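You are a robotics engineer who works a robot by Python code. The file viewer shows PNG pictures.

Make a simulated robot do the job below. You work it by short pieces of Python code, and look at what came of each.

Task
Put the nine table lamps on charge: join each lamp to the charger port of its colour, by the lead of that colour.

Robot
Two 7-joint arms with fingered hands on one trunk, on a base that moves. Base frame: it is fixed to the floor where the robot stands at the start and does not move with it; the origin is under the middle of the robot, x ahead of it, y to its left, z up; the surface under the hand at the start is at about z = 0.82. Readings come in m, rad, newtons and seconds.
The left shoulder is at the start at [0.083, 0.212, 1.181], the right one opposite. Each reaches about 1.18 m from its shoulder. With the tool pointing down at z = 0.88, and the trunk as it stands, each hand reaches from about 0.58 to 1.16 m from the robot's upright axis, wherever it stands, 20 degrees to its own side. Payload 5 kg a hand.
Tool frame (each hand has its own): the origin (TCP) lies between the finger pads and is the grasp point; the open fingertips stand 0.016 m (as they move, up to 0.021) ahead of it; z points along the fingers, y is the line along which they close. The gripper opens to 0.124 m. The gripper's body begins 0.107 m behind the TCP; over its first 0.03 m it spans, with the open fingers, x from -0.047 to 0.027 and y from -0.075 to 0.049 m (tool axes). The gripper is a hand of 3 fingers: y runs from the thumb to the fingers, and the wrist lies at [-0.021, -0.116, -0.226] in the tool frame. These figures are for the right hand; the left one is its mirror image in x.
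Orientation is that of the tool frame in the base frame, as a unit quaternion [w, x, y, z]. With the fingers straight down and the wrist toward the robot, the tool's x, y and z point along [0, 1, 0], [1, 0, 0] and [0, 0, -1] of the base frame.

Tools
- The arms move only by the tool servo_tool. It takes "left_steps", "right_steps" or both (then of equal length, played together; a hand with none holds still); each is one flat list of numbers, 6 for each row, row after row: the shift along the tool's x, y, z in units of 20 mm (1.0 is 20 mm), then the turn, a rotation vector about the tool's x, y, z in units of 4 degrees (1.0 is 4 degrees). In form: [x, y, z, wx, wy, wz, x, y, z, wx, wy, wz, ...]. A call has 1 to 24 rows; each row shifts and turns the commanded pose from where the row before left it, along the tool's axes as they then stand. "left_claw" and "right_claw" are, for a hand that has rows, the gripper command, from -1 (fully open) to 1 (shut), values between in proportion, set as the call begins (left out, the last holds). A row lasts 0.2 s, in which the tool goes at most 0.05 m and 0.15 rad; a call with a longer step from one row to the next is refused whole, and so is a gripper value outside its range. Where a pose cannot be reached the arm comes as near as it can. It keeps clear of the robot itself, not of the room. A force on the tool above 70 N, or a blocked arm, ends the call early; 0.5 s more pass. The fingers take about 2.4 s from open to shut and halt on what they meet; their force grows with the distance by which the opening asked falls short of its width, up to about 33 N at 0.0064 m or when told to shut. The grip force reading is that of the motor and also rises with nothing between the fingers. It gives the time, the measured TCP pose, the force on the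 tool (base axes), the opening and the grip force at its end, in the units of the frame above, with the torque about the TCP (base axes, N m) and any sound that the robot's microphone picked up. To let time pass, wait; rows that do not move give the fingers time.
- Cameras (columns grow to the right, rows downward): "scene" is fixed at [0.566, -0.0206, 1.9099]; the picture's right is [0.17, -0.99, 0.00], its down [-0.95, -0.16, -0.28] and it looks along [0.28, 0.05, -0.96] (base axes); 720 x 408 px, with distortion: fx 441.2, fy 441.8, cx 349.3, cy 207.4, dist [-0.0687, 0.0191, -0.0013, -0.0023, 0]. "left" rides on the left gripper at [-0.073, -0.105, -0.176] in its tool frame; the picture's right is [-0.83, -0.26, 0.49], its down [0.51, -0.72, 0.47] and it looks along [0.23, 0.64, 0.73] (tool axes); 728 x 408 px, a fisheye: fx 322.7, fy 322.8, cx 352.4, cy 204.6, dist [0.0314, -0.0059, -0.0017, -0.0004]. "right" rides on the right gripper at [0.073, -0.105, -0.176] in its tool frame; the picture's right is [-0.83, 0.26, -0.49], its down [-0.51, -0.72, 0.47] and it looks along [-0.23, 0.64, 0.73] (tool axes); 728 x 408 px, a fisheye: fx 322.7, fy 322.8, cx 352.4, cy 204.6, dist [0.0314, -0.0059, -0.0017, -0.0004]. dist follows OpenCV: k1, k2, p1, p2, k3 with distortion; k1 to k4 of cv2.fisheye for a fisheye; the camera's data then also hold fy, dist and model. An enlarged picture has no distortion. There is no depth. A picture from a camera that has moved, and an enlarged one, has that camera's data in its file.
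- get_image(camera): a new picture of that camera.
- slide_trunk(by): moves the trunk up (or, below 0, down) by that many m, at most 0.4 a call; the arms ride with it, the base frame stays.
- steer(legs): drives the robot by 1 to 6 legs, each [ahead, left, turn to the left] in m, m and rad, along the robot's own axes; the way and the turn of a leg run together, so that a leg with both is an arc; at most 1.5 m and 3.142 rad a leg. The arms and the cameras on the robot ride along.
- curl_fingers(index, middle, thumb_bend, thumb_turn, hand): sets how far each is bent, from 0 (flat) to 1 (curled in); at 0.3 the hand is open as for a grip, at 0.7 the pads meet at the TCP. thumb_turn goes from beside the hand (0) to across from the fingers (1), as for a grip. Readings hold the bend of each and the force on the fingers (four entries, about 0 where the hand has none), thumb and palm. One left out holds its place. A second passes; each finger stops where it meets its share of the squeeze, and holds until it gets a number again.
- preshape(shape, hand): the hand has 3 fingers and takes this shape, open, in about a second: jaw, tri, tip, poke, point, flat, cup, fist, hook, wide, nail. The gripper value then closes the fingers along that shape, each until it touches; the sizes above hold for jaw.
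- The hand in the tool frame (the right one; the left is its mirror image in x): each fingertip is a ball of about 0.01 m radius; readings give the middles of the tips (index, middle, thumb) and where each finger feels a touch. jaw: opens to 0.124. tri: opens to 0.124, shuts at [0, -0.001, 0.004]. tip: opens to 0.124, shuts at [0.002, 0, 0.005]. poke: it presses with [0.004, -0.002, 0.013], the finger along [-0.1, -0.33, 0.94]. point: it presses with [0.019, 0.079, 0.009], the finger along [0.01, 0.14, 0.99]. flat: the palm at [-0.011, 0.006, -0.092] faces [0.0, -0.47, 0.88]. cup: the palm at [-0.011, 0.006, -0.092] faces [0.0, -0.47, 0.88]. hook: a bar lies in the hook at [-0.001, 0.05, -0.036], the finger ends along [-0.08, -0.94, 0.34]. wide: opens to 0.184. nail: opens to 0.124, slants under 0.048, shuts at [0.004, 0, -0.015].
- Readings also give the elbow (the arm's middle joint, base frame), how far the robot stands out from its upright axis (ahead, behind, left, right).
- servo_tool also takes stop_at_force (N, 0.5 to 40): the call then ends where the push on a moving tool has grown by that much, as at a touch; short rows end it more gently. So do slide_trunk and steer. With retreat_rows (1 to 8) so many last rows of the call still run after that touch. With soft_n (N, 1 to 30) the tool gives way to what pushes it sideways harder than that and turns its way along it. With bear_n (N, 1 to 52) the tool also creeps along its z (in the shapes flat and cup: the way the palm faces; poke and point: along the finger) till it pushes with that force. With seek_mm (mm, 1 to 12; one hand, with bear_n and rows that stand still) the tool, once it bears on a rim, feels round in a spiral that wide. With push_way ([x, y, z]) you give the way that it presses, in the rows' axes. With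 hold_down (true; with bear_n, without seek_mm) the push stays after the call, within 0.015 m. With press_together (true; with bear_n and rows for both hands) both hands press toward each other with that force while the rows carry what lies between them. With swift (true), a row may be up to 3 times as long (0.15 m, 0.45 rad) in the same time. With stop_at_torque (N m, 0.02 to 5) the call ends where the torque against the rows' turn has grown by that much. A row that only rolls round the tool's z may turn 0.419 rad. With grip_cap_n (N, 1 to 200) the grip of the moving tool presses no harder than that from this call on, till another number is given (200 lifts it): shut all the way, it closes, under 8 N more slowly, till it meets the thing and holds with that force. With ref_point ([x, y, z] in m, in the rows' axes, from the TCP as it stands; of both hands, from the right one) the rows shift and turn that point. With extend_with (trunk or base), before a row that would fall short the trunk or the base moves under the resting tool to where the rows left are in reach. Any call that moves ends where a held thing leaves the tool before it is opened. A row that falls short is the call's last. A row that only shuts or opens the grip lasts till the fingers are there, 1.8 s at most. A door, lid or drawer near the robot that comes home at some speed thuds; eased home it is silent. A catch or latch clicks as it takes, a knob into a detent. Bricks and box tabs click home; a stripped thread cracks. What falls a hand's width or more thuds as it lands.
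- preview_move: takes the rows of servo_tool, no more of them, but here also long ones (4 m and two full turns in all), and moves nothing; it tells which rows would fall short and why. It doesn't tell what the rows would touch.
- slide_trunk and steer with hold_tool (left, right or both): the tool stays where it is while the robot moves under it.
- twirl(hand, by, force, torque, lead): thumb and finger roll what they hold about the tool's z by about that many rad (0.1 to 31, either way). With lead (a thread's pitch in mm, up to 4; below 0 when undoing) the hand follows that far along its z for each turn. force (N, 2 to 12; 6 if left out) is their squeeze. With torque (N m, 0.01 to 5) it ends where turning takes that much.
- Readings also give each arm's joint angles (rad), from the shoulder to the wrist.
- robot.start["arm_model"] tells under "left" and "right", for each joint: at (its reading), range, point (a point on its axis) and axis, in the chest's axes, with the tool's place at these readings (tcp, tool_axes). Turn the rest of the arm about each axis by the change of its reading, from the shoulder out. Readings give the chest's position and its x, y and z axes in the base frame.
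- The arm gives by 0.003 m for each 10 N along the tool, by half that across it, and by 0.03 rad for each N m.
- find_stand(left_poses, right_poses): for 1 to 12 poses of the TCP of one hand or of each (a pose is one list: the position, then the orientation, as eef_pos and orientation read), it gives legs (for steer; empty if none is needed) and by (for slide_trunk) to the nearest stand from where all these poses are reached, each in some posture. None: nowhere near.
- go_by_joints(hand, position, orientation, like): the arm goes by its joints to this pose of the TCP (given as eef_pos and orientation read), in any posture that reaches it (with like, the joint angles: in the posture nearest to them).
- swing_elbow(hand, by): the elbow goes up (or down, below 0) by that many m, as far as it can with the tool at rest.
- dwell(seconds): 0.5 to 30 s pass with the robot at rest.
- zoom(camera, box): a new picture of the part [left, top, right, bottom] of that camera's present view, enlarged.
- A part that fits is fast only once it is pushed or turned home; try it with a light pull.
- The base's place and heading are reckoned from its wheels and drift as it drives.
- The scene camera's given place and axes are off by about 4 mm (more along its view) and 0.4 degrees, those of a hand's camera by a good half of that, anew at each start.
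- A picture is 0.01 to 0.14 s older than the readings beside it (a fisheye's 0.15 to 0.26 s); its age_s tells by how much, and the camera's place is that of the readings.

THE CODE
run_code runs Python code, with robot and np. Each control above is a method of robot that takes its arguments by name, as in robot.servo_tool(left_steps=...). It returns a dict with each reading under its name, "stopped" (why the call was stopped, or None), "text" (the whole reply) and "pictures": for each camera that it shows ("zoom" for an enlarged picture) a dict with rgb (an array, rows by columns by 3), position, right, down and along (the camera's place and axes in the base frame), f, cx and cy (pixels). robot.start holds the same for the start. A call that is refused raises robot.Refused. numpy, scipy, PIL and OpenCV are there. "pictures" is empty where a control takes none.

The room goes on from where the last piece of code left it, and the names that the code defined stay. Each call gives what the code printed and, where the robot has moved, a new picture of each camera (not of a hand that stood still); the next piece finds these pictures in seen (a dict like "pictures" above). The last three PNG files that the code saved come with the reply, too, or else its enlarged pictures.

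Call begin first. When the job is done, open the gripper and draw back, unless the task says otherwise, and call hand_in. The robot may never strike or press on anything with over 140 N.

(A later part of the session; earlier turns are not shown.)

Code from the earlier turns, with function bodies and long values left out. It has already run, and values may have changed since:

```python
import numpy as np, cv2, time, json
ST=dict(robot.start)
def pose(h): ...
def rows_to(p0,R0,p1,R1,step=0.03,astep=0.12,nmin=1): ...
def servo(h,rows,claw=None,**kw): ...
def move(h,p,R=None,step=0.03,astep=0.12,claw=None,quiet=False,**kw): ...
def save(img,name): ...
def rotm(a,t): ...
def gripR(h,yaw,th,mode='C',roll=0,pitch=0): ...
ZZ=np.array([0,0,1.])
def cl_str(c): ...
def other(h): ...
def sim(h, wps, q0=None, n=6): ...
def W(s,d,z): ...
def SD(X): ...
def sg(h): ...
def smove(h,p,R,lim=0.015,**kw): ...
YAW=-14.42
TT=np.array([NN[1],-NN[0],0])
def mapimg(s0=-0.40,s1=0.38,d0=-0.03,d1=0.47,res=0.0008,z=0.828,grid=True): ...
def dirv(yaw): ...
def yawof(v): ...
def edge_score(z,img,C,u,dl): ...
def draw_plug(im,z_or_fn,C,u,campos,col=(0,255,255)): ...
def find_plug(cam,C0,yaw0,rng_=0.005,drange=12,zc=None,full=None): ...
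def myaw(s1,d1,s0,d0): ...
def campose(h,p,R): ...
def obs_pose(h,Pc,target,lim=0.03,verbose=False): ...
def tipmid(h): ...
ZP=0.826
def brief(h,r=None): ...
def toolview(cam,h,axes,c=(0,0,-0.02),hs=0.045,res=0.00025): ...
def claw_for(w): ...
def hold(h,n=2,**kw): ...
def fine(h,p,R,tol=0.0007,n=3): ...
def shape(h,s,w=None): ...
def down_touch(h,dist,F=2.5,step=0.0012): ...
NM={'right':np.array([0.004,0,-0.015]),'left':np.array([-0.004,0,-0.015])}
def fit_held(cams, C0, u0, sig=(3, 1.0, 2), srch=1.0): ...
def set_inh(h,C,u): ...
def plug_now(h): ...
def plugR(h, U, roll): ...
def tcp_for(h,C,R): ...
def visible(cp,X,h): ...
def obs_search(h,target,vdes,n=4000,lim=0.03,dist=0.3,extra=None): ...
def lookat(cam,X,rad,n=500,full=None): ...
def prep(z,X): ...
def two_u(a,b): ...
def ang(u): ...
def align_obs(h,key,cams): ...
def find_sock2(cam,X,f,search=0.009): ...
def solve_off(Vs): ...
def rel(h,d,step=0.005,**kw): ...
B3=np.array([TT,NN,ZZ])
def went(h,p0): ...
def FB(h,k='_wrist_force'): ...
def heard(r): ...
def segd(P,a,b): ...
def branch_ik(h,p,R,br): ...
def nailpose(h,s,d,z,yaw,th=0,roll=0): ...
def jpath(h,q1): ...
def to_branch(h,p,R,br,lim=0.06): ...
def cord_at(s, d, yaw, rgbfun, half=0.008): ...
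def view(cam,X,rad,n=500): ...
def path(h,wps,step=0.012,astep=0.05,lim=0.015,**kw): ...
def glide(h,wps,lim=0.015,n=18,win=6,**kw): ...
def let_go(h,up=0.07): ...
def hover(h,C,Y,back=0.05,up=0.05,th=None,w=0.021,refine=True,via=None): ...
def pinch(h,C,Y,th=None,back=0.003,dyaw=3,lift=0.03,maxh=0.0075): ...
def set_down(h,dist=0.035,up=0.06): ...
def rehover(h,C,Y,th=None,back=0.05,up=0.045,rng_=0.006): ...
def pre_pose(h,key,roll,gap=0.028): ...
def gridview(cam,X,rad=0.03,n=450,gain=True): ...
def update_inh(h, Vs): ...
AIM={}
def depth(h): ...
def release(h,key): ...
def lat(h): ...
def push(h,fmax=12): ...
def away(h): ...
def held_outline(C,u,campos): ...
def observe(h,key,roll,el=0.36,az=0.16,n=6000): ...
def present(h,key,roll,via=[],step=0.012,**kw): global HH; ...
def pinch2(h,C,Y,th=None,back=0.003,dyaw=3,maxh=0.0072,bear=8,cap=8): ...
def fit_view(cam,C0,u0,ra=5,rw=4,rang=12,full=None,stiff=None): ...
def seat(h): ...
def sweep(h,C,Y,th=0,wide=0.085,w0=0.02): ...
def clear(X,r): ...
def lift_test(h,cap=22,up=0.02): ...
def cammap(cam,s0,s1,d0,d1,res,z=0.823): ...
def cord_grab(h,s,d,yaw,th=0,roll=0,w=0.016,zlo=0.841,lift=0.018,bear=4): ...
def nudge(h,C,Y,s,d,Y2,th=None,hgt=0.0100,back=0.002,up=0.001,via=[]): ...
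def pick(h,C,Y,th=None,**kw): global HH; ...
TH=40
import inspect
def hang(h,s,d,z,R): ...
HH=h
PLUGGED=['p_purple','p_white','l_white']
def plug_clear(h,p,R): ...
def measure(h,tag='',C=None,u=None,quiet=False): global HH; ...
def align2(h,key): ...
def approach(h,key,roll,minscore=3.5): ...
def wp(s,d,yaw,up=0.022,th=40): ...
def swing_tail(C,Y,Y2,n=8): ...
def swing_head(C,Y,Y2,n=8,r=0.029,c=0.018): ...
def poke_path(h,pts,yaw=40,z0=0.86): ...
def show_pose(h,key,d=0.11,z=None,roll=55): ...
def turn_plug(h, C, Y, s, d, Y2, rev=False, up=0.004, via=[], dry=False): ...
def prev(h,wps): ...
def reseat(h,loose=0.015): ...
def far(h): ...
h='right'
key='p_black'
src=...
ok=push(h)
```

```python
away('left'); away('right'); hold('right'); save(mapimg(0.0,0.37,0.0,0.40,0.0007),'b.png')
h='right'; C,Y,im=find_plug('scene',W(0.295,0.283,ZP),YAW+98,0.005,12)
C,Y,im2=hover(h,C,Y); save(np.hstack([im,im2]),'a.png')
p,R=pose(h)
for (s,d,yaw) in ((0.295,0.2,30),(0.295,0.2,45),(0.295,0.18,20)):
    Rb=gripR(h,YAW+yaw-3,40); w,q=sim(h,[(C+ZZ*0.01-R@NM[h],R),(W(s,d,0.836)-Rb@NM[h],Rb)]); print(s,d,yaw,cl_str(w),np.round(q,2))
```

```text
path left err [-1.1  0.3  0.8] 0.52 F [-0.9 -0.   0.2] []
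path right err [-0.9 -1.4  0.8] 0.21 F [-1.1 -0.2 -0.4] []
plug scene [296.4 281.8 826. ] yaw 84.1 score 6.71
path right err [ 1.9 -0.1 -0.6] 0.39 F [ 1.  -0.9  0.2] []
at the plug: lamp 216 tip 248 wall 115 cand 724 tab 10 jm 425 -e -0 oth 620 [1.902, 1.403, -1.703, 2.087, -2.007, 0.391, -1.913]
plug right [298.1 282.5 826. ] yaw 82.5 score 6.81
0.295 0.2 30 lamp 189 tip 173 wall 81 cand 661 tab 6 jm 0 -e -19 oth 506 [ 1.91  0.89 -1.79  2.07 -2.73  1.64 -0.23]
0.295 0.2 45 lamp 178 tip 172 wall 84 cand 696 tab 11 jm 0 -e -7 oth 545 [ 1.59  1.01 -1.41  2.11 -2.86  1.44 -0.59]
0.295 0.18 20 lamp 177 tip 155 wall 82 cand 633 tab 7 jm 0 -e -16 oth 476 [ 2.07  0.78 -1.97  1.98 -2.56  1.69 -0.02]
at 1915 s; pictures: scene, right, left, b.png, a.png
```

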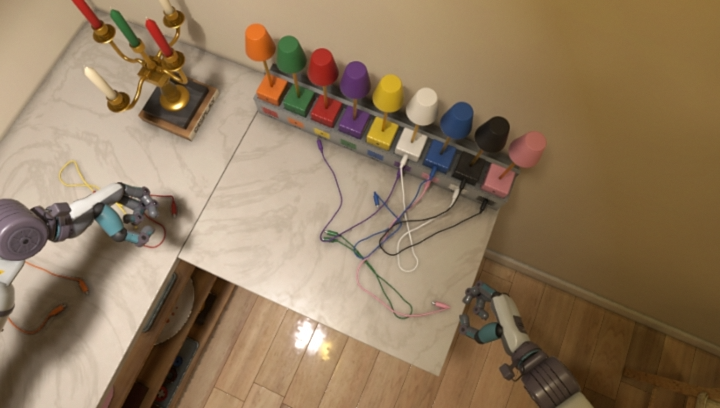

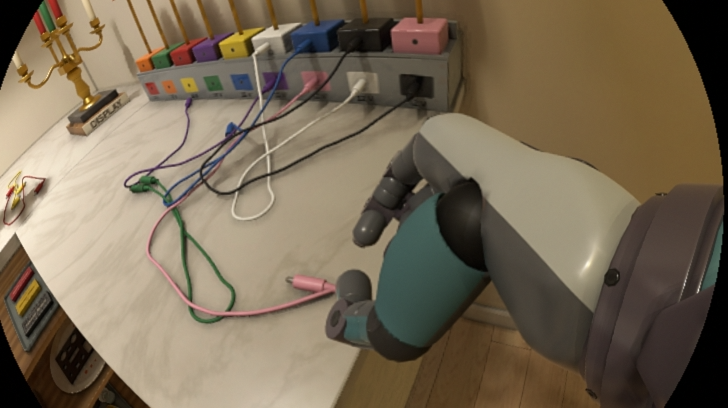

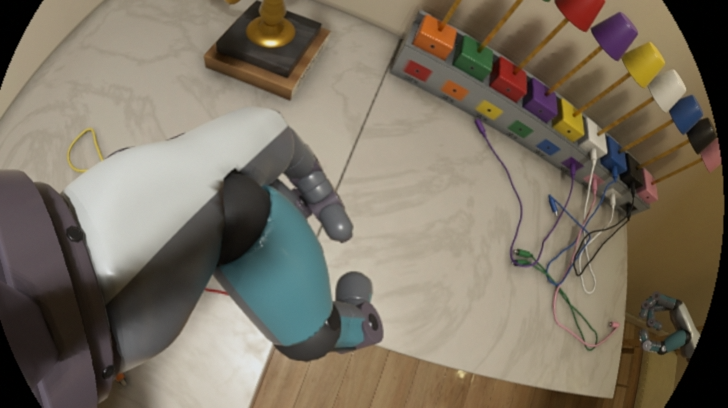

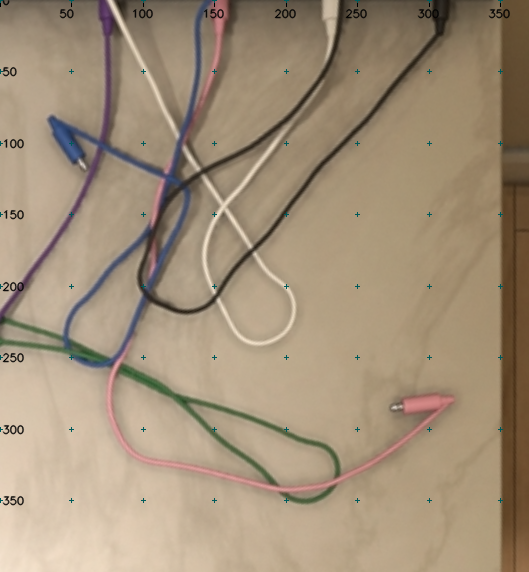

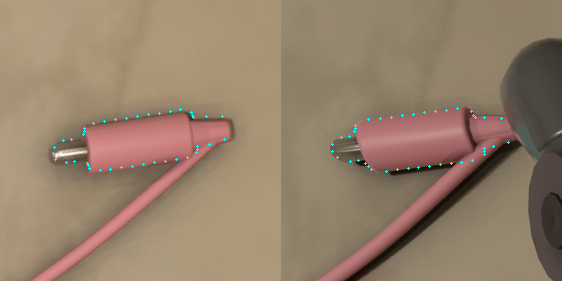

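```python
for (s,d,yaw) in ((0.295,0.17,50),(0.295,0.16,45),(0.29,0.16,58)):
    Rb=gripR(h,YAW+yaw-3,40); w,q=sim(h,[(C+ZZ*0.01-R@NM[h],R),(W(0.30,0.19,0.836)-R@NM[h],R),(W(s,d,0.836)-Rb@NM[h],Rb)]); print(s,d,yaw,cl_str(w),np.round(q,2))
def nudge(h,C,Y,s,d,Y2,th=None,hgt=0.0095,back=0.002,up=0.001,via=[],rev=False):
    th=TH if th is None else th
    if rev: Y,Y2=Y+180,Y2+180
    R=gripR(h,Y-3*sg(h),th); G=C-dirv(Y)*back; z=ZP+hgt; R2=gripR(h,Y2-3*sg(h),th); G2=W(s,d,z)-dirv(Y2)*back
    def way(p,R_,z):
        w=[(p+ZZ*up,R_)]
        for v in via:
            Rv=R2 if len(v)<3 else gripR(h,v[2]+(180 if rev else 0)-3*sg(h),th); w.append((W(v[0],v[1],z+up)-Rv@NM[h],Rv))
        return w+[(G2+ZZ*up-R2@NM[h],R2),(G2+ZZ*0.0003-R2@NM[h],R2)]
    p0=G+ZZ*hgt-R@NM[h]; w,q=sim(h,[(p0,R)]+way(p0,R,z)); print('plan',cl_str(w))
    assert min(w['lamp'],w['cand'],w['wall'],w['tab'],w['oth'])>0.004 and w['-e']>-0.003
    move(h,G+ZZ*0.035-R@NM[h],R,quiet=True); fine(h,G+ZZ*0.018-R@NM[h],R,tol=0.001)
    r=down_touch(h,0.018-hgt); p,R_=pose(h); off=B3@(p+R_@NM[h]-G); print('nudge: nails off by',(off*1000).round(1),r.get(h+'_touch'))
    if off[2]>hgt+0.0012:
        r=down_touch(h,off[2]-hgt,F=4); p,R_=pose(h); off=B3@(p+R_@NM[h]-G); print('  again',(off*1000).round(1),r.get(h+'_touch'))
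    r=hold(h,6,claw=1,grip_cap_n=4); t=r.get(h+'_touch'); print('  held',ST[h+'_opening'],t)
    if not t or t[0] is None or t[2] is None:
        hold(h,4,claw=claw_for(0.021),grip_cap_n=200); rel(h,ZZ*0.025); raise RuntimeError('not held')
    path(h,way(p,R_,z),step=0.006,astep=0.05,lim=0.0); r=hold(h); print('  still',r.get(h+'_touch'))
    hold(h,4,claw=claw_for(0.021),grip_cap_n=200); rel(h,ZZ*0.025,step=0.006)
    return W(s,d,ZP),(Y2-180 if rev else Y2)
```

```text
0.295 0.17 50 lamp 128 tip 139 wall 101 cand 698 tab 14 jm 0 -e -0 oth 560 [ 1.53  1.01 -1.31  2.04 -2.86  1.31 -0.72]
0.295 0.16 45 lamp 128 tip 130 wall 103 cand 684 tab 15 jm 15 -e -0 oth 552 [ 1.63  0.98 -1.43  2.02 -2.85  1.37 -0.62]
0.29 0.16 58 lamp 124 tip 128 wall 107 cand 695 tab 15 jm 31 -e -0 oth 574 [ 1.45  1.03 -1.2   2.01 -2.83  1.16 -0.89]
at 1915 s; pictures: none, as the robot has not moved
```

```python
C2,Y2=nudge(h,C,Y,0.295,0.16,YAW+45,up=0.003,via=[(0.30,0.19,Y)])
print(ST['right_joint angles'])
C,Y,im=rehover(h,C2,Y2,rng_=0.008); print(ST['right_joint angles']); save(np.hstack([im,cv2.resize(gridview(h,C,0.08,400),(im.shape[0],)*2)]),'a.png')
```

```text
plan lamp 130 tip 131 wall 98 cand 685 tab 14 jm 8 -e -0 oth 553
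nudge: nails off by [-0.3  0.4  8.6] None
  held 0.0019 [[0.0, 0.0044, -0.0049], None, [0.0003, -0.0079, -0.005]]
path right err [ 1.  -0.1  0.2] 0.19 F [ 0.4  0.2 -1. ] []
  still [[0.0004, 0.004, -0.0052], None, [0.0001, -0.0077, -0.0047]]
[1.658, 0.997, -1.408, 2.04, -2.808, 1.396, -0.646]
plug right [292.  163.8 826. ] yaw 33.1 score 6.86
[1.639, 1.112, -1.401, 2.143, -2.806, 1.344, -0.67]
at 1936 s; pictures: scene, right, a.png
```

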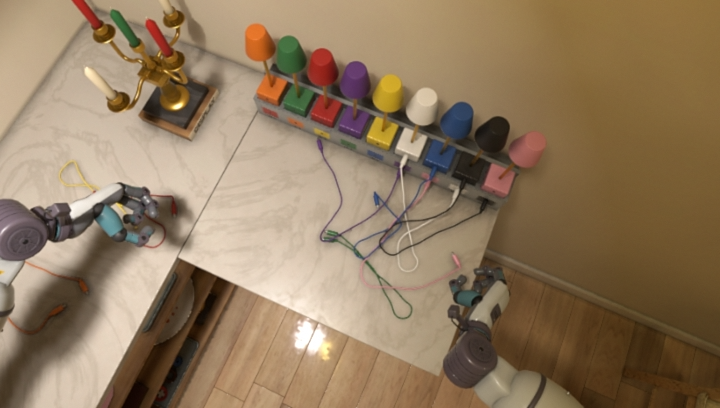

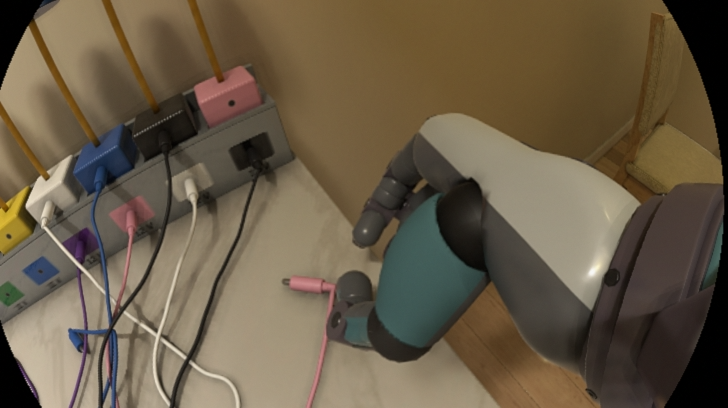

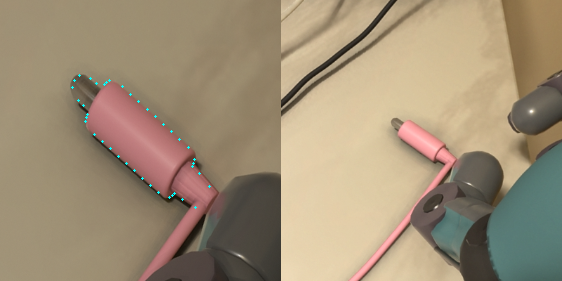

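```python
pick(h,C,Y,back=0.002,dyaw=6)
```

```text
STOPPED stopped in row 12 (right hand): the force on the tool changed by as much as was asked; the commanded pose now lies on the row's line, as far along as the tool got
nails off by [0.4 0.9 4.4] [None, None, [-0.0031, -0.0239, -0.0061]]
pressed: off by [-3.2  0.3  4.9] [[-0.0022, 0.0231, -0.0071], None, [-0.0024, -0.0228, -0.0068]] [0.5 0.2 9.4]
r t 1944.2 SD [287.1 160.4 815.5] F [-1.1, 0.4, 9.6] open 0.0056 grip 8.3 ff [6.9, 0.0, 0.0, 0.0, 13.7, 0.1]
   tips [0.0061, 0.0103, -0.0145] [0.0051, -0.016, -0.0175] touch [[0.0036, 0.0034, -0.0131], None, [0.0023, -0.0142, -0.007]] stopped None
closed: off by [-2.  -0.1  3.6]
grip 8.2 [[0.0031, 0.0039, -0.0081], None, [0.0037, -0.0078, -0.0079]]
own view 5.16 [-1.1  1.   0.6] squeeze 8.3
at 1948 s; pictures: scene, right, p.png
```

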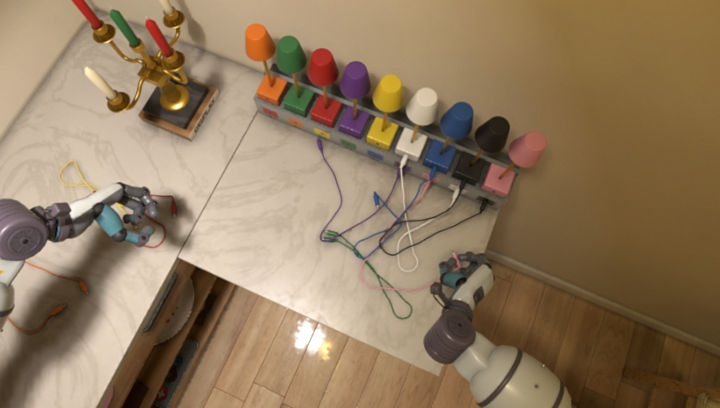

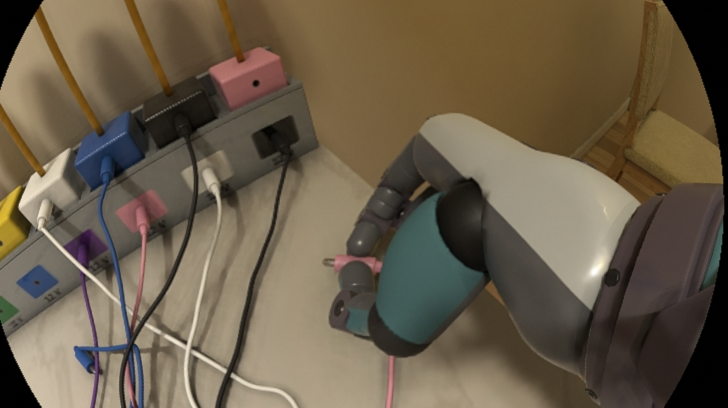

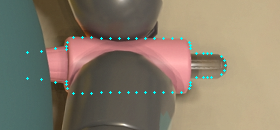

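```python
def bring(h,key,roll=22,via=None,d=0.115,**kw):
    global HH; HH=h
    p,R=pose(h); wps=([(p+ZZ*0.05,R)] if via is None else via)+[show_pose(h,key,d)]
    w,q=sim(h,wps+[pre_pose(h,key,roll,0.045),pre_pose(h,key,roll,-0.009)]); print(cl_str(w),np.round(q,2))
    path(h,wps,step=0.012,astep=0.07); r=hold(h); print(r.get(h+'_touch'))
    observe(h,key,roll-5,**kw); hold(other(h),3)
    i1=measure(h); i2=measure(h); save(np.vstack([i1,i2]),'b.png')
    for rl in (roll-10,roll,roll+8): print(rl,plug_clear(h,*pre_pose(h,key,rl,-0.009)),cl_str(sim(h,[pre_pose(h,key,rl,0.04),pre_pose(h,key,rl,-0.009)])[0]))
key='l_pink'; bring(h,key,25)
```

```text
lamp 21 tip -8 wall 77 cand 618 tab 56 jm 105 -e -0 oth 541 [ 2.15  0.72 -1.78  1.47 -2.1   1.46 -0.05]
path right err [ 0.7 -0.2  0.6] 0.38 F [-0.2  0.4  0.2] []
[[0.0038, 0.0026, -0.0097], None, [0.0031, -0.0069, -0.0086]]
final pose lamp 20 tip -8 wall 77 cand 601 tab 91 jm 0.51 e 0.0000
obs cost 0.11 cam [-0.0301  0.1116  1.07  ] tcp [0.0632 0.2305 0.9121] lamp 72 tip 210 wall 155 cand 163 tab 48 jm 464 -e -0 oth 238
path left err [ 0.2 -0.5  2.3] 0.3 F [ 0.5  1.3 -0.8] []
 [6.2, 5.8] in hand [ 0.5 -5.5 -8.9] [ 0.823 -0.027  0.567] tilt 34.6 yaw -5.5 pitch -1.7
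  side view offset [0.  3.2 0. ]
 [6.2, 5.8] in hand [ 0.3 -5.6 -9.1] [ 0.828 -0.017  0.561] tilt 34.1 yaw -6.2 pitch -1.8
  side view offset [0.  3.3 0. ]
15 {} lamp 18 tip -9 wall 76 cand 601 tab 96 jm 375 -e -0 oth 176
25 {} lamp 19 tip -9 wall 76 cand 635 tab 88 jm 429 -e -0 oth 207
33 {'p_black': 28} lamp 20 tip -9 wall 76 cand 663 tab 81 jm 506 -e -0 oth 225
at 1958 s; pictures: scene, right, left, b.png
```

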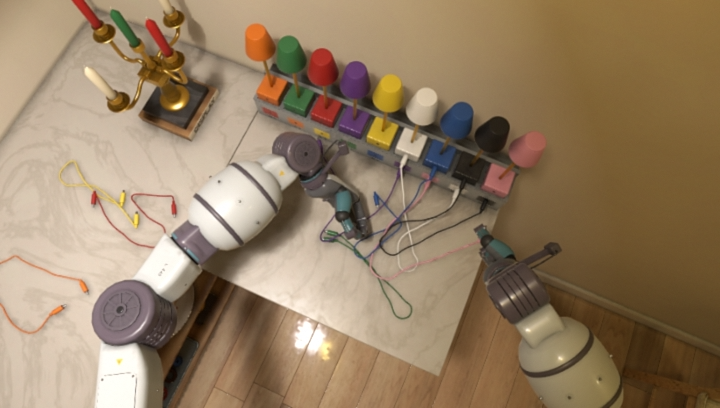

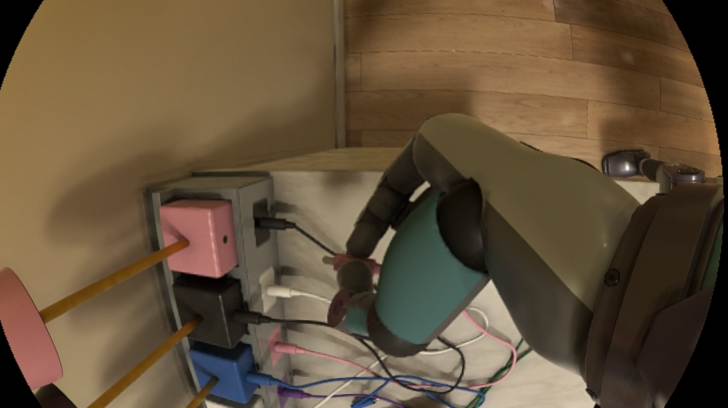

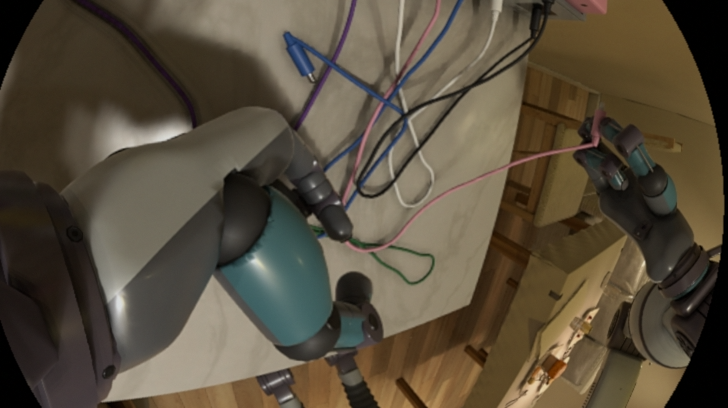

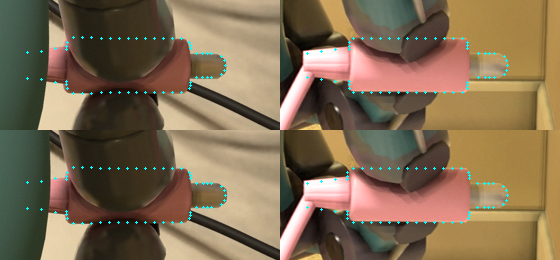

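```python
exec(inspect.getsource(obs_search).replace("if not visible(cp,target,h): continue","if not(visible(cp,target,h) and visible(cp,target+NN*0.065,h) and visible(cp,target-NN*0.07+ZZ*0.03,h)): continue"))
observe(h,key,20,n=8000); hold('left',3); save(measure(h),'a.png')
path(h,[pre_pose(h,key,25,0.045)],step=0.008,astep=0.05,lim=0.008); approach(h,key,25)
```

```text
final pose lamp 19 tip -9 wall 76 cand 618 tab 92 jm 0.54 e 0.0000
obs cost 0.09 cam [-0.0629  0.0963  1.0598] tcp [0.101  0.1114 0.9161] lamp 75 tip 91 wall 158 cand 225 tab 47 jm 598 -e -0 oth 165
path left err [-1.  -1.1 -0.4] 0.37 F [ 0.5 -0.8  0.2] []
 [6.2, 5.4] in hand [-0.2 -4.8 -7.7] [ 0.827 -0.014  0.562] tilt 34.2 yaw -6.2 pitch -2.0
  side view offset [ 0.1  3.3 -0. ]
path right err [0.7 0.  1.8] 0.42 F [0.2 0.5 0. ] []
lamp 20 tip -9 wall 76 cand 635 tab 90 jm 408 -e -0 oth 159 {}
  right score 5.40 x [1.9 2.3 0.3] sock 0.88 [-2.9 -0.   3.1] wn [1.   0.08] e -3.9
  left score 5.88 x [ 0.5  0.8 -0. ] sock 0.96 [ 1.6 -0.  -1.2] wn [0.36 0.93] e -3.8
 off [-3.6  0.  -2.6] gaps [21.1 21.4] lsq [-3.6 21.3 -2.7]
 left over [ 0.4 -0.  -0.1] gap 3.4
at 1971 s; pictures: scene, right, left, a.png, b.png, c.png
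```

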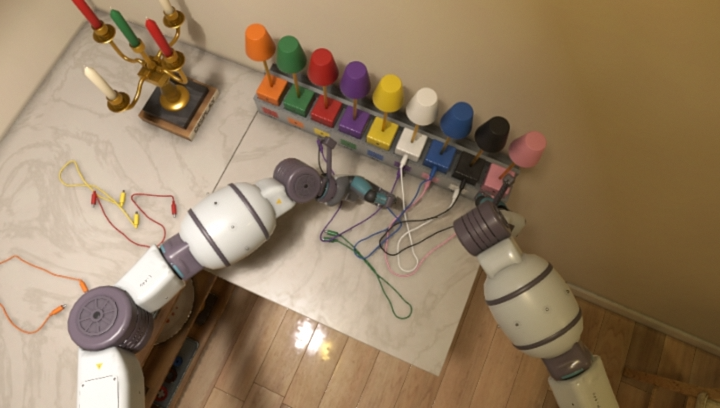

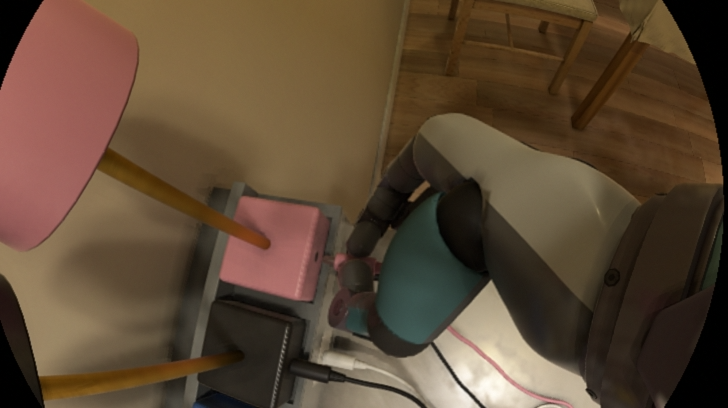

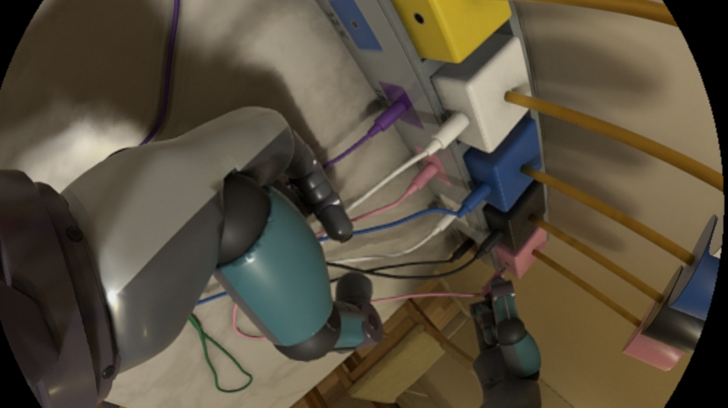

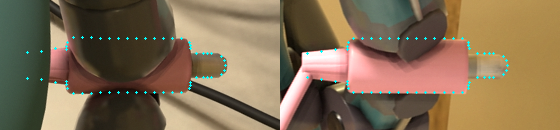

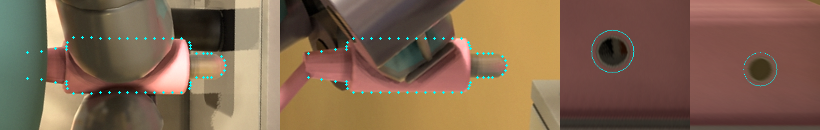

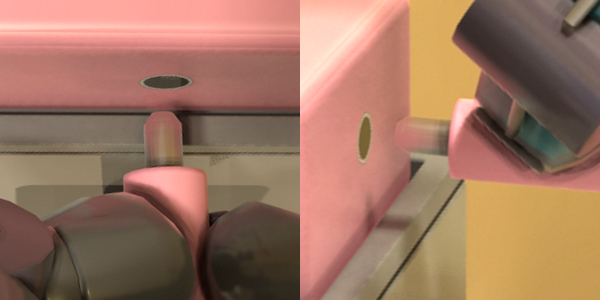

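```python
AIM[h]=AIM[h]-ZZ*0.0009+TT*0.0002
ok=push(h); print(ok)
if ok: seat(h); release(h,key); PLUGGED.append(key)
```

```text
-1.3:(-0,-0,-0) -0.5:(0,-0,-0) 3.1:(0,-1,0) 4.3:(1,-2,-2) 5.8:(1,-4,-2) 7.4:(-1,-3,-0) 8.0:(-0,-6,-1) 10.6:(-1,-6,0) 12.2:(-1,-7,1) 13.5:(1,-9,0) ['heard: snap'] against aim [-1.3  0.  -0.8]
True
seated: +0.4 mm [ -0.  -12.2   0.4]
released []
at 1997 s; pictures: scene, right, d.png
```

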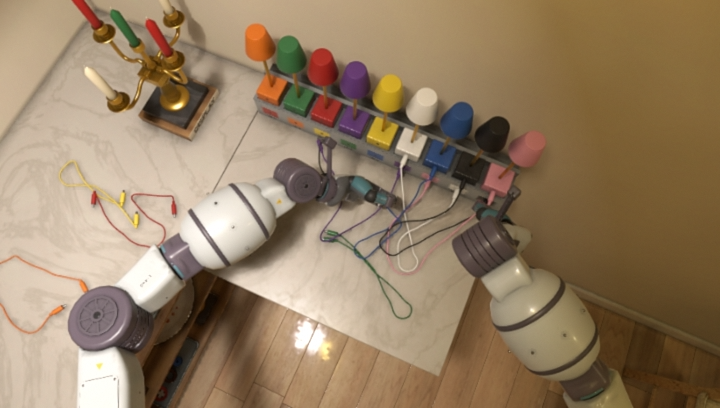

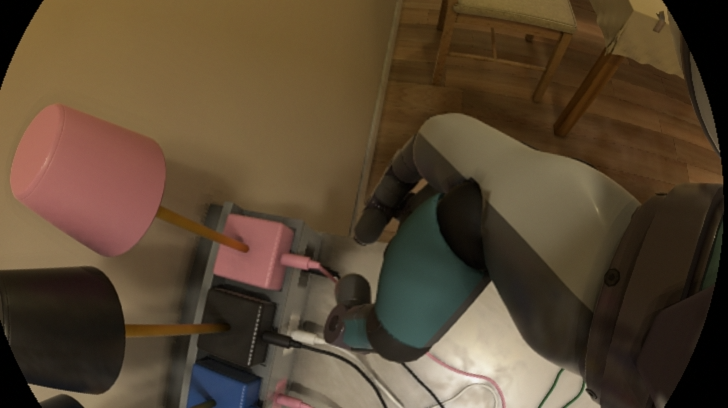

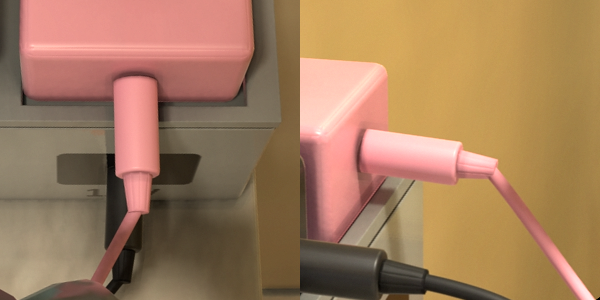

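```python
away('right'); away('left'); hold('left'); save(mapimg(-0.22,0.28,-0.02,0.40,0.0006),'a.png')
```

```text
path right err [2.2 1.9 0.1] 0.23 F [-0.  -0.3 -0.7] []
path left err [-1.4  0.6  1.9] 0.48 F [-0.  -0.2  0.2] []
at 2003 s; pictures: scene, right, left, a.png
```

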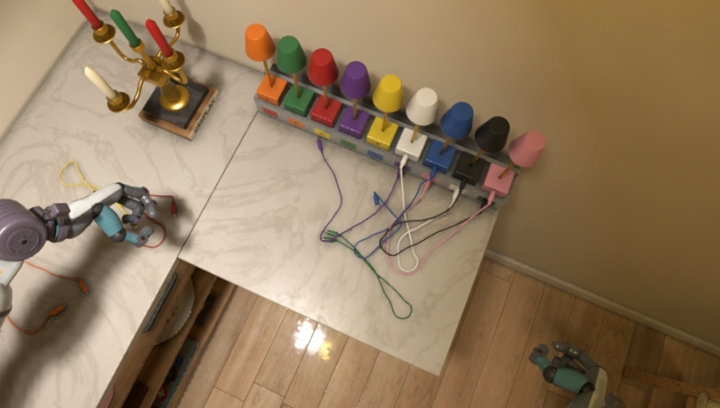

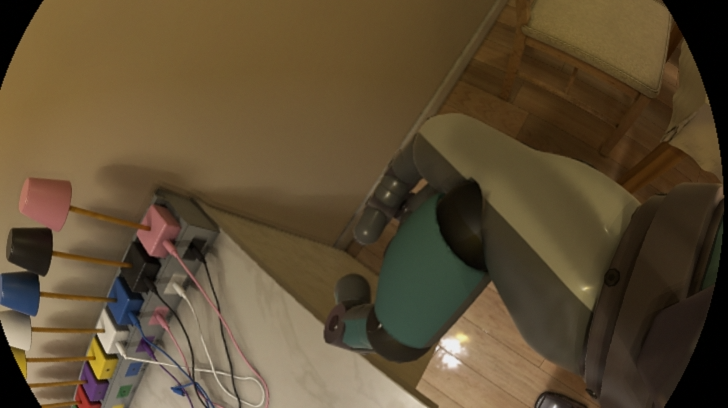

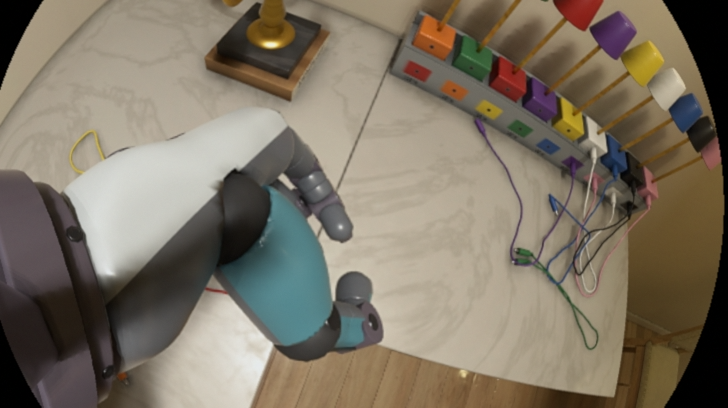

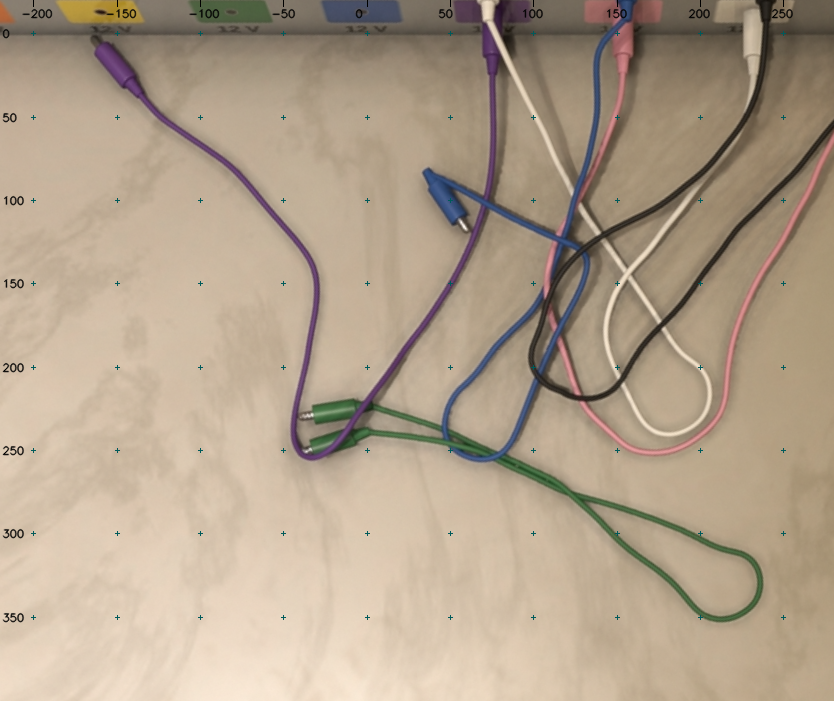

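```python
def poke_path(h,pts,yaw=40,th=0,roll=0,zfix=None,dz=0.0015,lim=0.01):
    if ST[h+'_shape']!='poke': shape(h,'poke'); hold(h,10)
    R=gripR(h,YAW+yaw*sg(h),th,'C',roll*sg(h)); tip=lambda:np.array(ST[h+'_fingertips'][0])
    P=lambda X,z:np.array([X[0],X[1],z])-R@tip()
    w,q=sim(h,[(P(pts[0],0.93),R)]+[(P(X,0.832),R) for X in pts]); print('plan',cl_str(w))
    assert min(w['lamp'],w['cand'],w['wall'],w['oth'])>lim and w['-e']>-0.003
    path(h,[(P(pts[0],0.93),R)],step=0.035,astep=0.12); move(h,P(pts[0],0.86),R,quiet=True); fine(h,P(pts[0],0.845),R,tol=0.001)
    r=down_touch(h,0.845-(zfix or 0.826),F=2.2); X=pose(h)[0]+R@tip(); z=X[2]; print('tip at',(SD(X)*1000).round(1),r.get(h+'_touch'))
    if z>(zfix+0.003 if zfix else 0.8352): rel(h,ZZ*0.03); raise RuntimeError('finger landed on something')
    if zfix is None: z+=dz
    rows=[]; p0,R0=pose(h)
    for X in pts: rows+=rows_to(p0,R0,P(X,z),R,0.004,0.05); p0,R0=P(X,z),R
    servo(h,rows,stop_at_force=6); hold(h); rel(h,ZZ*0.05,step=0.012)
far('left'); h='right'
poke_path(h,[W(-0.075,0.058,ZP),W(-0.10,0.11,ZP),W(-0.135,0.165,ZP)],yaw=40,th=30,dz=0.0008)
away(h); hold(h); save(mapimg(-0.35,0.2,-0.02,0.36,0.0007),'a.png')
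```

```text
path left err [-0.3  1.  -1.9] 0.44 F [ 0.8 -0.3 -1.3] []
plan lamp 39 tip 38 wall 123 cand 269 tab 33 jm 153 -e -0 oth 321
path right err [-1.2  1.  -3.3] 0.52 F [-1.  -0.5  0.2] []
STOPPED stopped in row 14 (right hand): the force on the tool changed by as much as was asked; the commanded pose now lies on the row's line, as far along as the tool got
tip at [-72.9  58.  831.3] [[-0.0032, 0.0047, 0.0137], None, None]
path right err [-2.4  0.3 -1.1] 0.26 F [ 1.   0.2 -0.3] []
at 2036 s; pictures: scene, right, left, a.png
```

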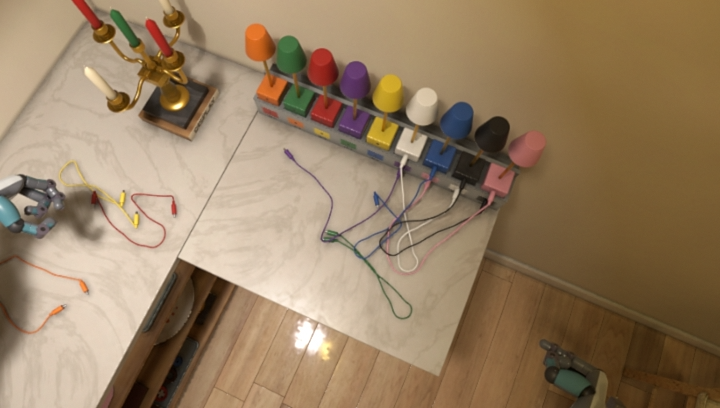

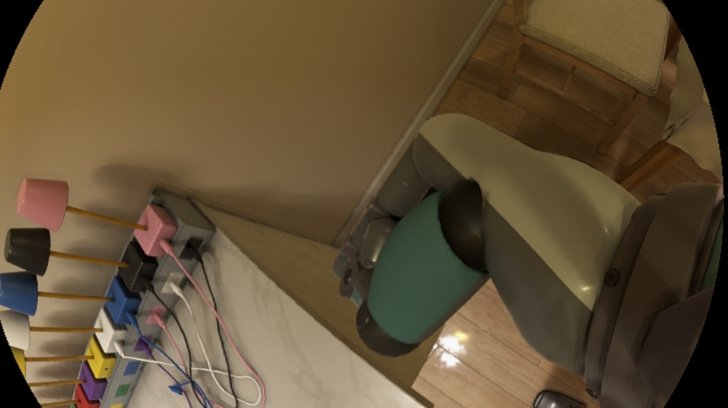

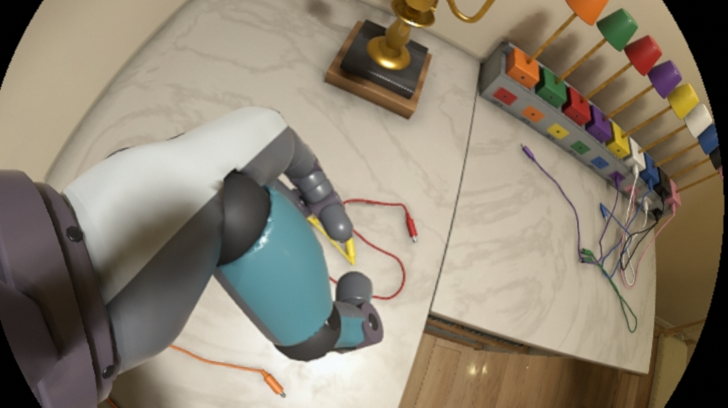

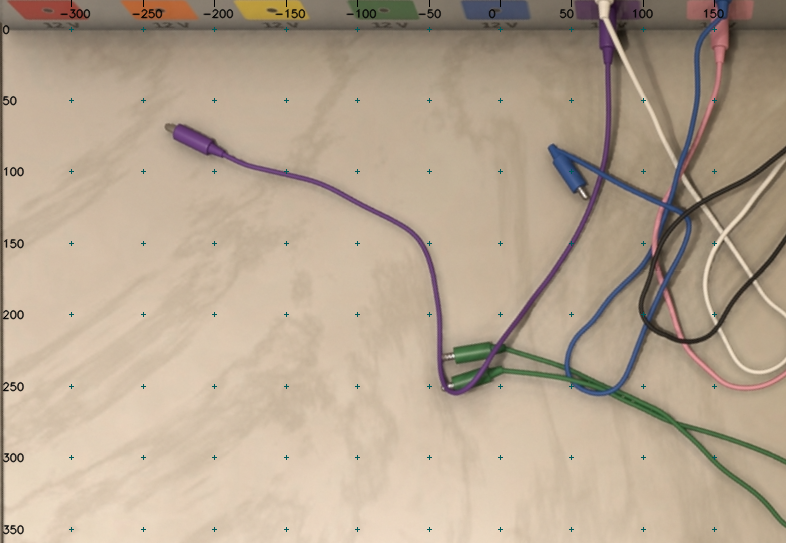

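```python
C,Y,im=find_plug('scene',W(-0.214,0.077,ZP),YAW+65,0.005,12)
C,Y,im2=hover(h,C,Y); save(np.hstack([im,im2]),'b.png')
C2,Y2=nudge(h,C,Y,-0.335,0.15,YAW+80,up=0.02,via=[(-0.25,0.12,Y)])
rel(h,ZZ*0.04,step=0.015); away(h); hold(h); save(mapimg(-0.42,0.2,-0.02,0.36,0.0008),'a.png')
```

```text
plug scene [-214.5   76.9  826. ] yaw 49.3 score 7.85
path right err [ 1.8  0.5 -4.5] 0.3 F [-0.4 -0.1  0. ] []
at the plug: lamp 35 tip 44 wall 120 cand 186 tab 10 jm 350 -e -0 oth 366 [1.941, 0.14, -1.669, 1.239, -2.616, 1.119, -0.764]
plug right [-211.5   80.5  826. ] yaw 49.3 score 7.87
plan lamp 42 tip 49 wall 127 cand 91 tab 14 jm 219 -e -0 oth 254
nudge: nails off by [ 1.9 -1.7 10.4] None
  held 0.0038 [[0.0002, 0.0044, -0.0061], None, [-0.002, -0.0088, -0.0055]]
path right err [ 0.3  2.2 -0. ] 0.54 F [-0.6 -0.1  1.2] []
  still [[0.0, 0.0036, -0.006], None, [-0.002, -0.0076, -0.0059]]
path right err [-2.2  3.2  0. ] 0.21 F [-1.   0.2  0.5] []
at 2075 s; pictures: scene, right, b.png, a.png
```

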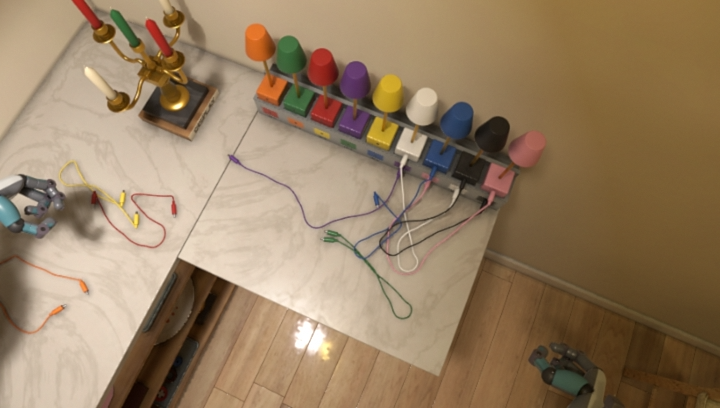

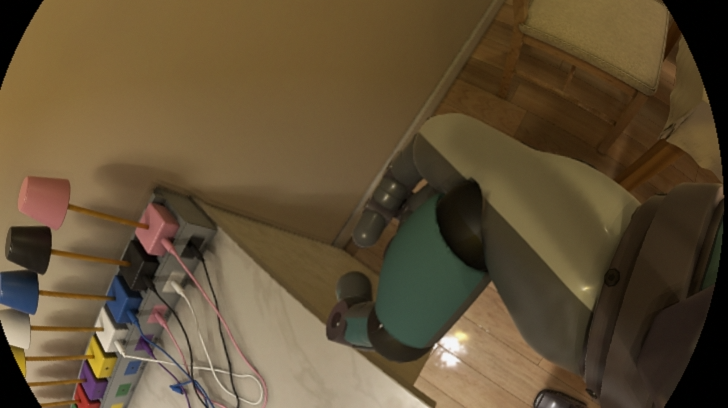

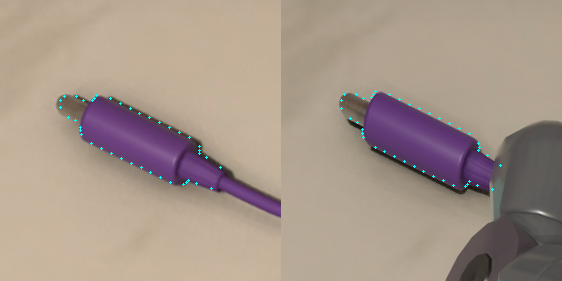

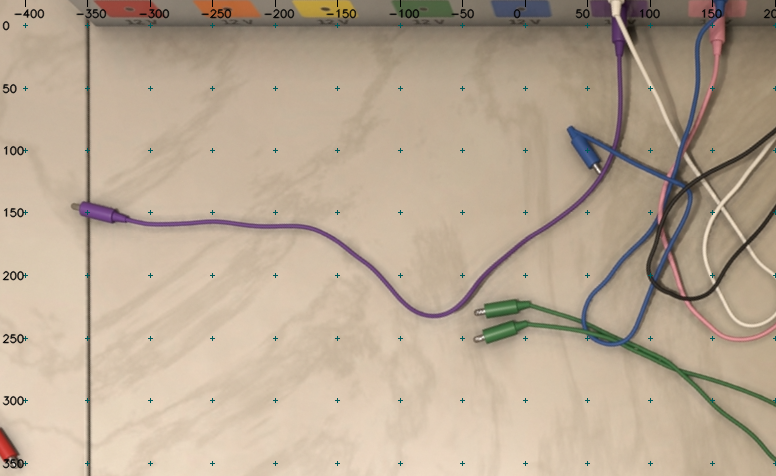

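```python
h='left'; C,Y,im=find_plug('scene',W(0.048,0.100,ZP),YAW+212,0.005,12)
pts=swing_head(C,Y,YAW+75,n=14,r=0.031,c=0.022)[1:]; pts[0]=pts[0]-TT*0.003
print([(SD(X)*1000).round()[:2] for X in pts])
poke_path(h,pts,yaw=40,th=20,zfix=0.8345)
away(h); hold(h); save(mapimg(-0.12,0.2,0.0,0.3,0.0005),'a.png')
```

```text
plug scene [ 49.  100.2 826. ] yaw 201.6 score 7.03
[array([63., 99.]), array([ 63., 104.]), array([ 58., 109.]), array([ 53., 112.]), array([ 47., 115.]), array([ 41., 117.]), array([ 34., 117.]), array([ 28., 116.]), array([ 22., 114.]), array([ 16., 110.]), array([ 11., 106.]), array([  7., 101.]), array([ 4., 95.]), array([ 2., 89.])]
plan lamp 63 tip 69 wall 148 cand 139 tab 40 jm 487 -e -0 oth 297
path left err [-1.7  0.7  0.5] 0.23 F [-0.2 -0.1  0.2] []
tip at [ 63.4 100.7 836.3] None
path left err [ 0.3 -2.6  0.6] 0.18 F [-0.4 -0.8 -0.4] []
at 2103 s; pictures: scene, left, a.png
```

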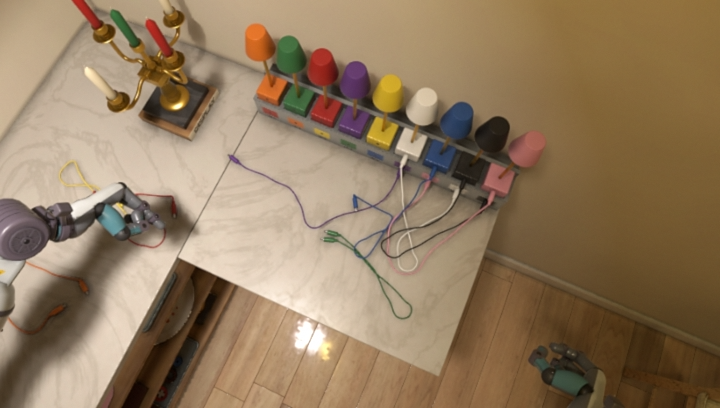

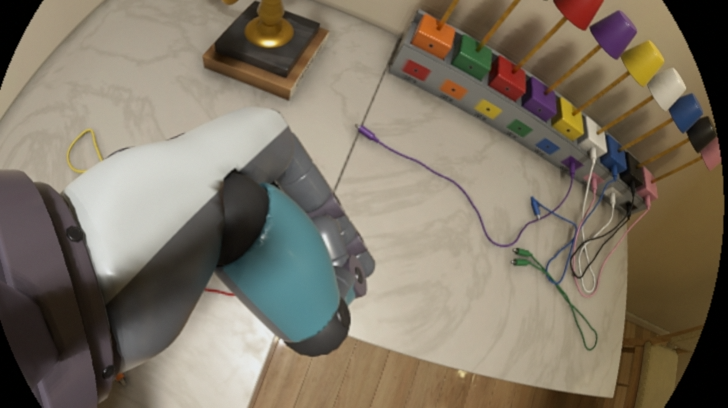

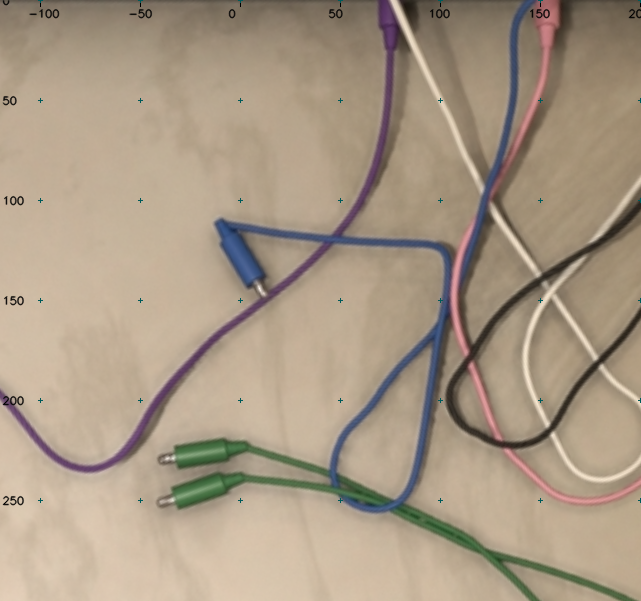

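```python
C,Y,im=find_plug('scene',W(0.002,0.128,ZP),YAW+212,0.005,12)
def turn_plug(h,C,Y,s,d,Y2,rev=False,up=0.004,via=[],dry=False,back=0.0,bear=5):
    # firm straight-down pinch; rev: the pin points away from the camera side; Y2-Y is the turn, with its sign
    o=180 if rev else 0; Ra=gripR(h,Y+o,0); Rb=gripR(h,Y2+o,0); Rm=gripR(h,(Y+Y2)/2+o,0); M=(C+W(s,d,ZP))/2
    w,q=sim(h,[(C+ZZ*0.12-dirv(Y+o)*0.04-Ra@NM[h],Ra),(C+ZZ*0.05-dirv(Y+o)*0.04-Ra@NM[h],Ra),(C+ZZ*0.01-Ra@NM[h],Ra),(M+ZZ*(0.014+up)-Rm@NM[h],Rm),(W(s,d,0.836)-Rb@NM[h],Rb)]); print(cl_str(w),np.round(q,2))
    if dry: return
    assert w['-e']>-0.002 and w['jm']>0.02 and w['oth']>0.03 and min(w['lamp'],w['cand'],w['wall'])>0.008
    shape(h,'nail',0.021); P=C+ZZ*0.05-dirv(Y+o)*0.04-Ra@NM[h]
    path(h,[(P+ZZ*0.07,Ra)],step=0.035,astep=0.12,lim=0.008); smove(h,P,Ra,lim=0.005,quiet=True); hold(h)
    Y0=Y; C,Y,im=find_plug(h,C,Y,0.005,9); save(im,'b.png')
    pinch2(h,C,Y+o,th=0,back=back*(-1 if rev else 1),dyaw=3,bear=bear); lift_test(h,cap=14,up=up)
    zc=plug_now(h)[0][2]; R0=pose(h)[1]; Rb=rotm(ZZ,np.radians(Y2-Y0))@R0; Rm=rotm(ZZ,np.radians(Y2-Y0)/2)@R0; M[2]=zc
    path(h,[(tcp_for(h,M,Rm),Rm),(tcp_for(h,W(s,d,zc),Rb),Rb)],step=0.008,astep=0.08,lim=0.003); r=hold(h); print(r.get(h+'_touch'))
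    set_down(h,dist=zc-ZP+0.008,up=0.06)
turn_plug('left',C,Y,-0.04,0.115,Y-135,rev=True,dry=True)
turn_plug('right',C,Y,-0.04,0.115,Y-60,rev=True,dry=True)
```

```text
plug scene [  1.8 129.7 826. ] yaw 200.2 score 7.63
lamp 14 tip 84 wall 66 cand 194 tab 31 jm 141 -e -0 oth 303 [ 2.06  0.53 -1.77  1.37 -1.94  0.76 -2.53]
lamp 25 tip 109 wall 102 cand 218 tab 20 jm 0 -e -47 oth 218 [ 1.99 -0.38 -1.92  0.03 -1.57  1.99 -0.51]
at 2103 s; pictures: 2492_zoom.png
```

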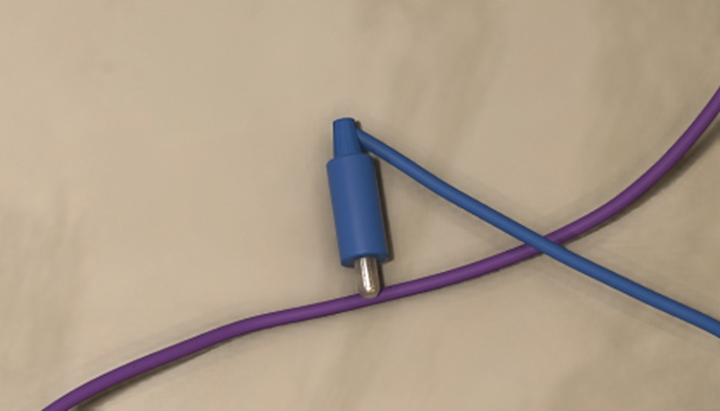

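```python
src=inspect.getsource(turn_plug).replace("bear=5):","bear=5,th=0):").replace("+o,0)","+o,th)").replace("th=0,back=back","th=th,back=back"); exec(src); TURN_SRC=src
turn_plug('left',C,Y,-0.04,0.115,Y-130,rev=True,dry=True,th=15)
turn_plug('left',C,Y,-0.04,0.115,Y-130,rev=True,th=15,back=-0.003,up=0.008)
away('left'); hold('left'); save(mapimg(-0.15,0.2,0.0,0.3,0.0005),'a.png')
```

```text
lamp 36 tip 84 wall 107 cand 194 tab 29 jm 206 -e -0 oth 253 [ 2.    0.57 -1.72  1.33 -1.72  0.67 -2.57]
lamp 36 tip 84 wall 107 cand 194 tab 29 jm 206 -e -0 oth 253 [ 2.    0.57 -1.71  1.33 -1.72  0.67 -2.57]
path left err [ 1.3 -0.3  0.1] 0.22 F [-0.1 -0.1  0.1] []
plug left [  1.8 128.1 826. ] yaw 196.9 score 7.28
STOPPED stopped in row 12 (left hand): the force on the tool changed by as much as was asked; the commanded pose now lies on the row's line, as far along as the tool got
nails off by [ 0.5 -0.4  5.6] None
pressed: off by [ 0.3 -0.6  3.9] [None, None, [0.0021, -0.0133, -0.0065]] [0.2 1.5 5.7]
l t 2124.2 SD [  5.  130.6 814.9] F [0.8, -2.6, 6.1] open 0.0037 grip 7.7 ff [7.0, 0.0, 0.0, 0.1, 8.6, 0.0]
   tips [-0.0058, 0.0077, -0.0141] [-0.0024, -0.018, -0.0166] touch [[-0.0057, 0.0005, -0.0112], None, [-0.0009, -0.0092, -0.0126]] stopped None
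closed: off by [1.7 0.  4.4]
grip 12.7 [[-0.0046, 0.0009, -0.011], None, [-0.0034, -0.0101, -0.0112]]
path left err [-0.6  1.6 -1.3] 0.3 F [-1.2  1.4 -0.6] []
[[-0.0053, 0.001, -0.0101], None, [-0.0033, -0.0091, -0.0111]]
STOPPED stopped in row 9 (left hand): the force on the tool changed by as much as was asked; the commanded pose now lies on the row's line, as far along as the tool got
down True [-40. 115. 827.]
path left err [ 0.  -2.1  2.2] 0.3 F [ 0.  -0.9 -0.7] []
at 2145 s; pictures: scene, left, b.png, a.png
```

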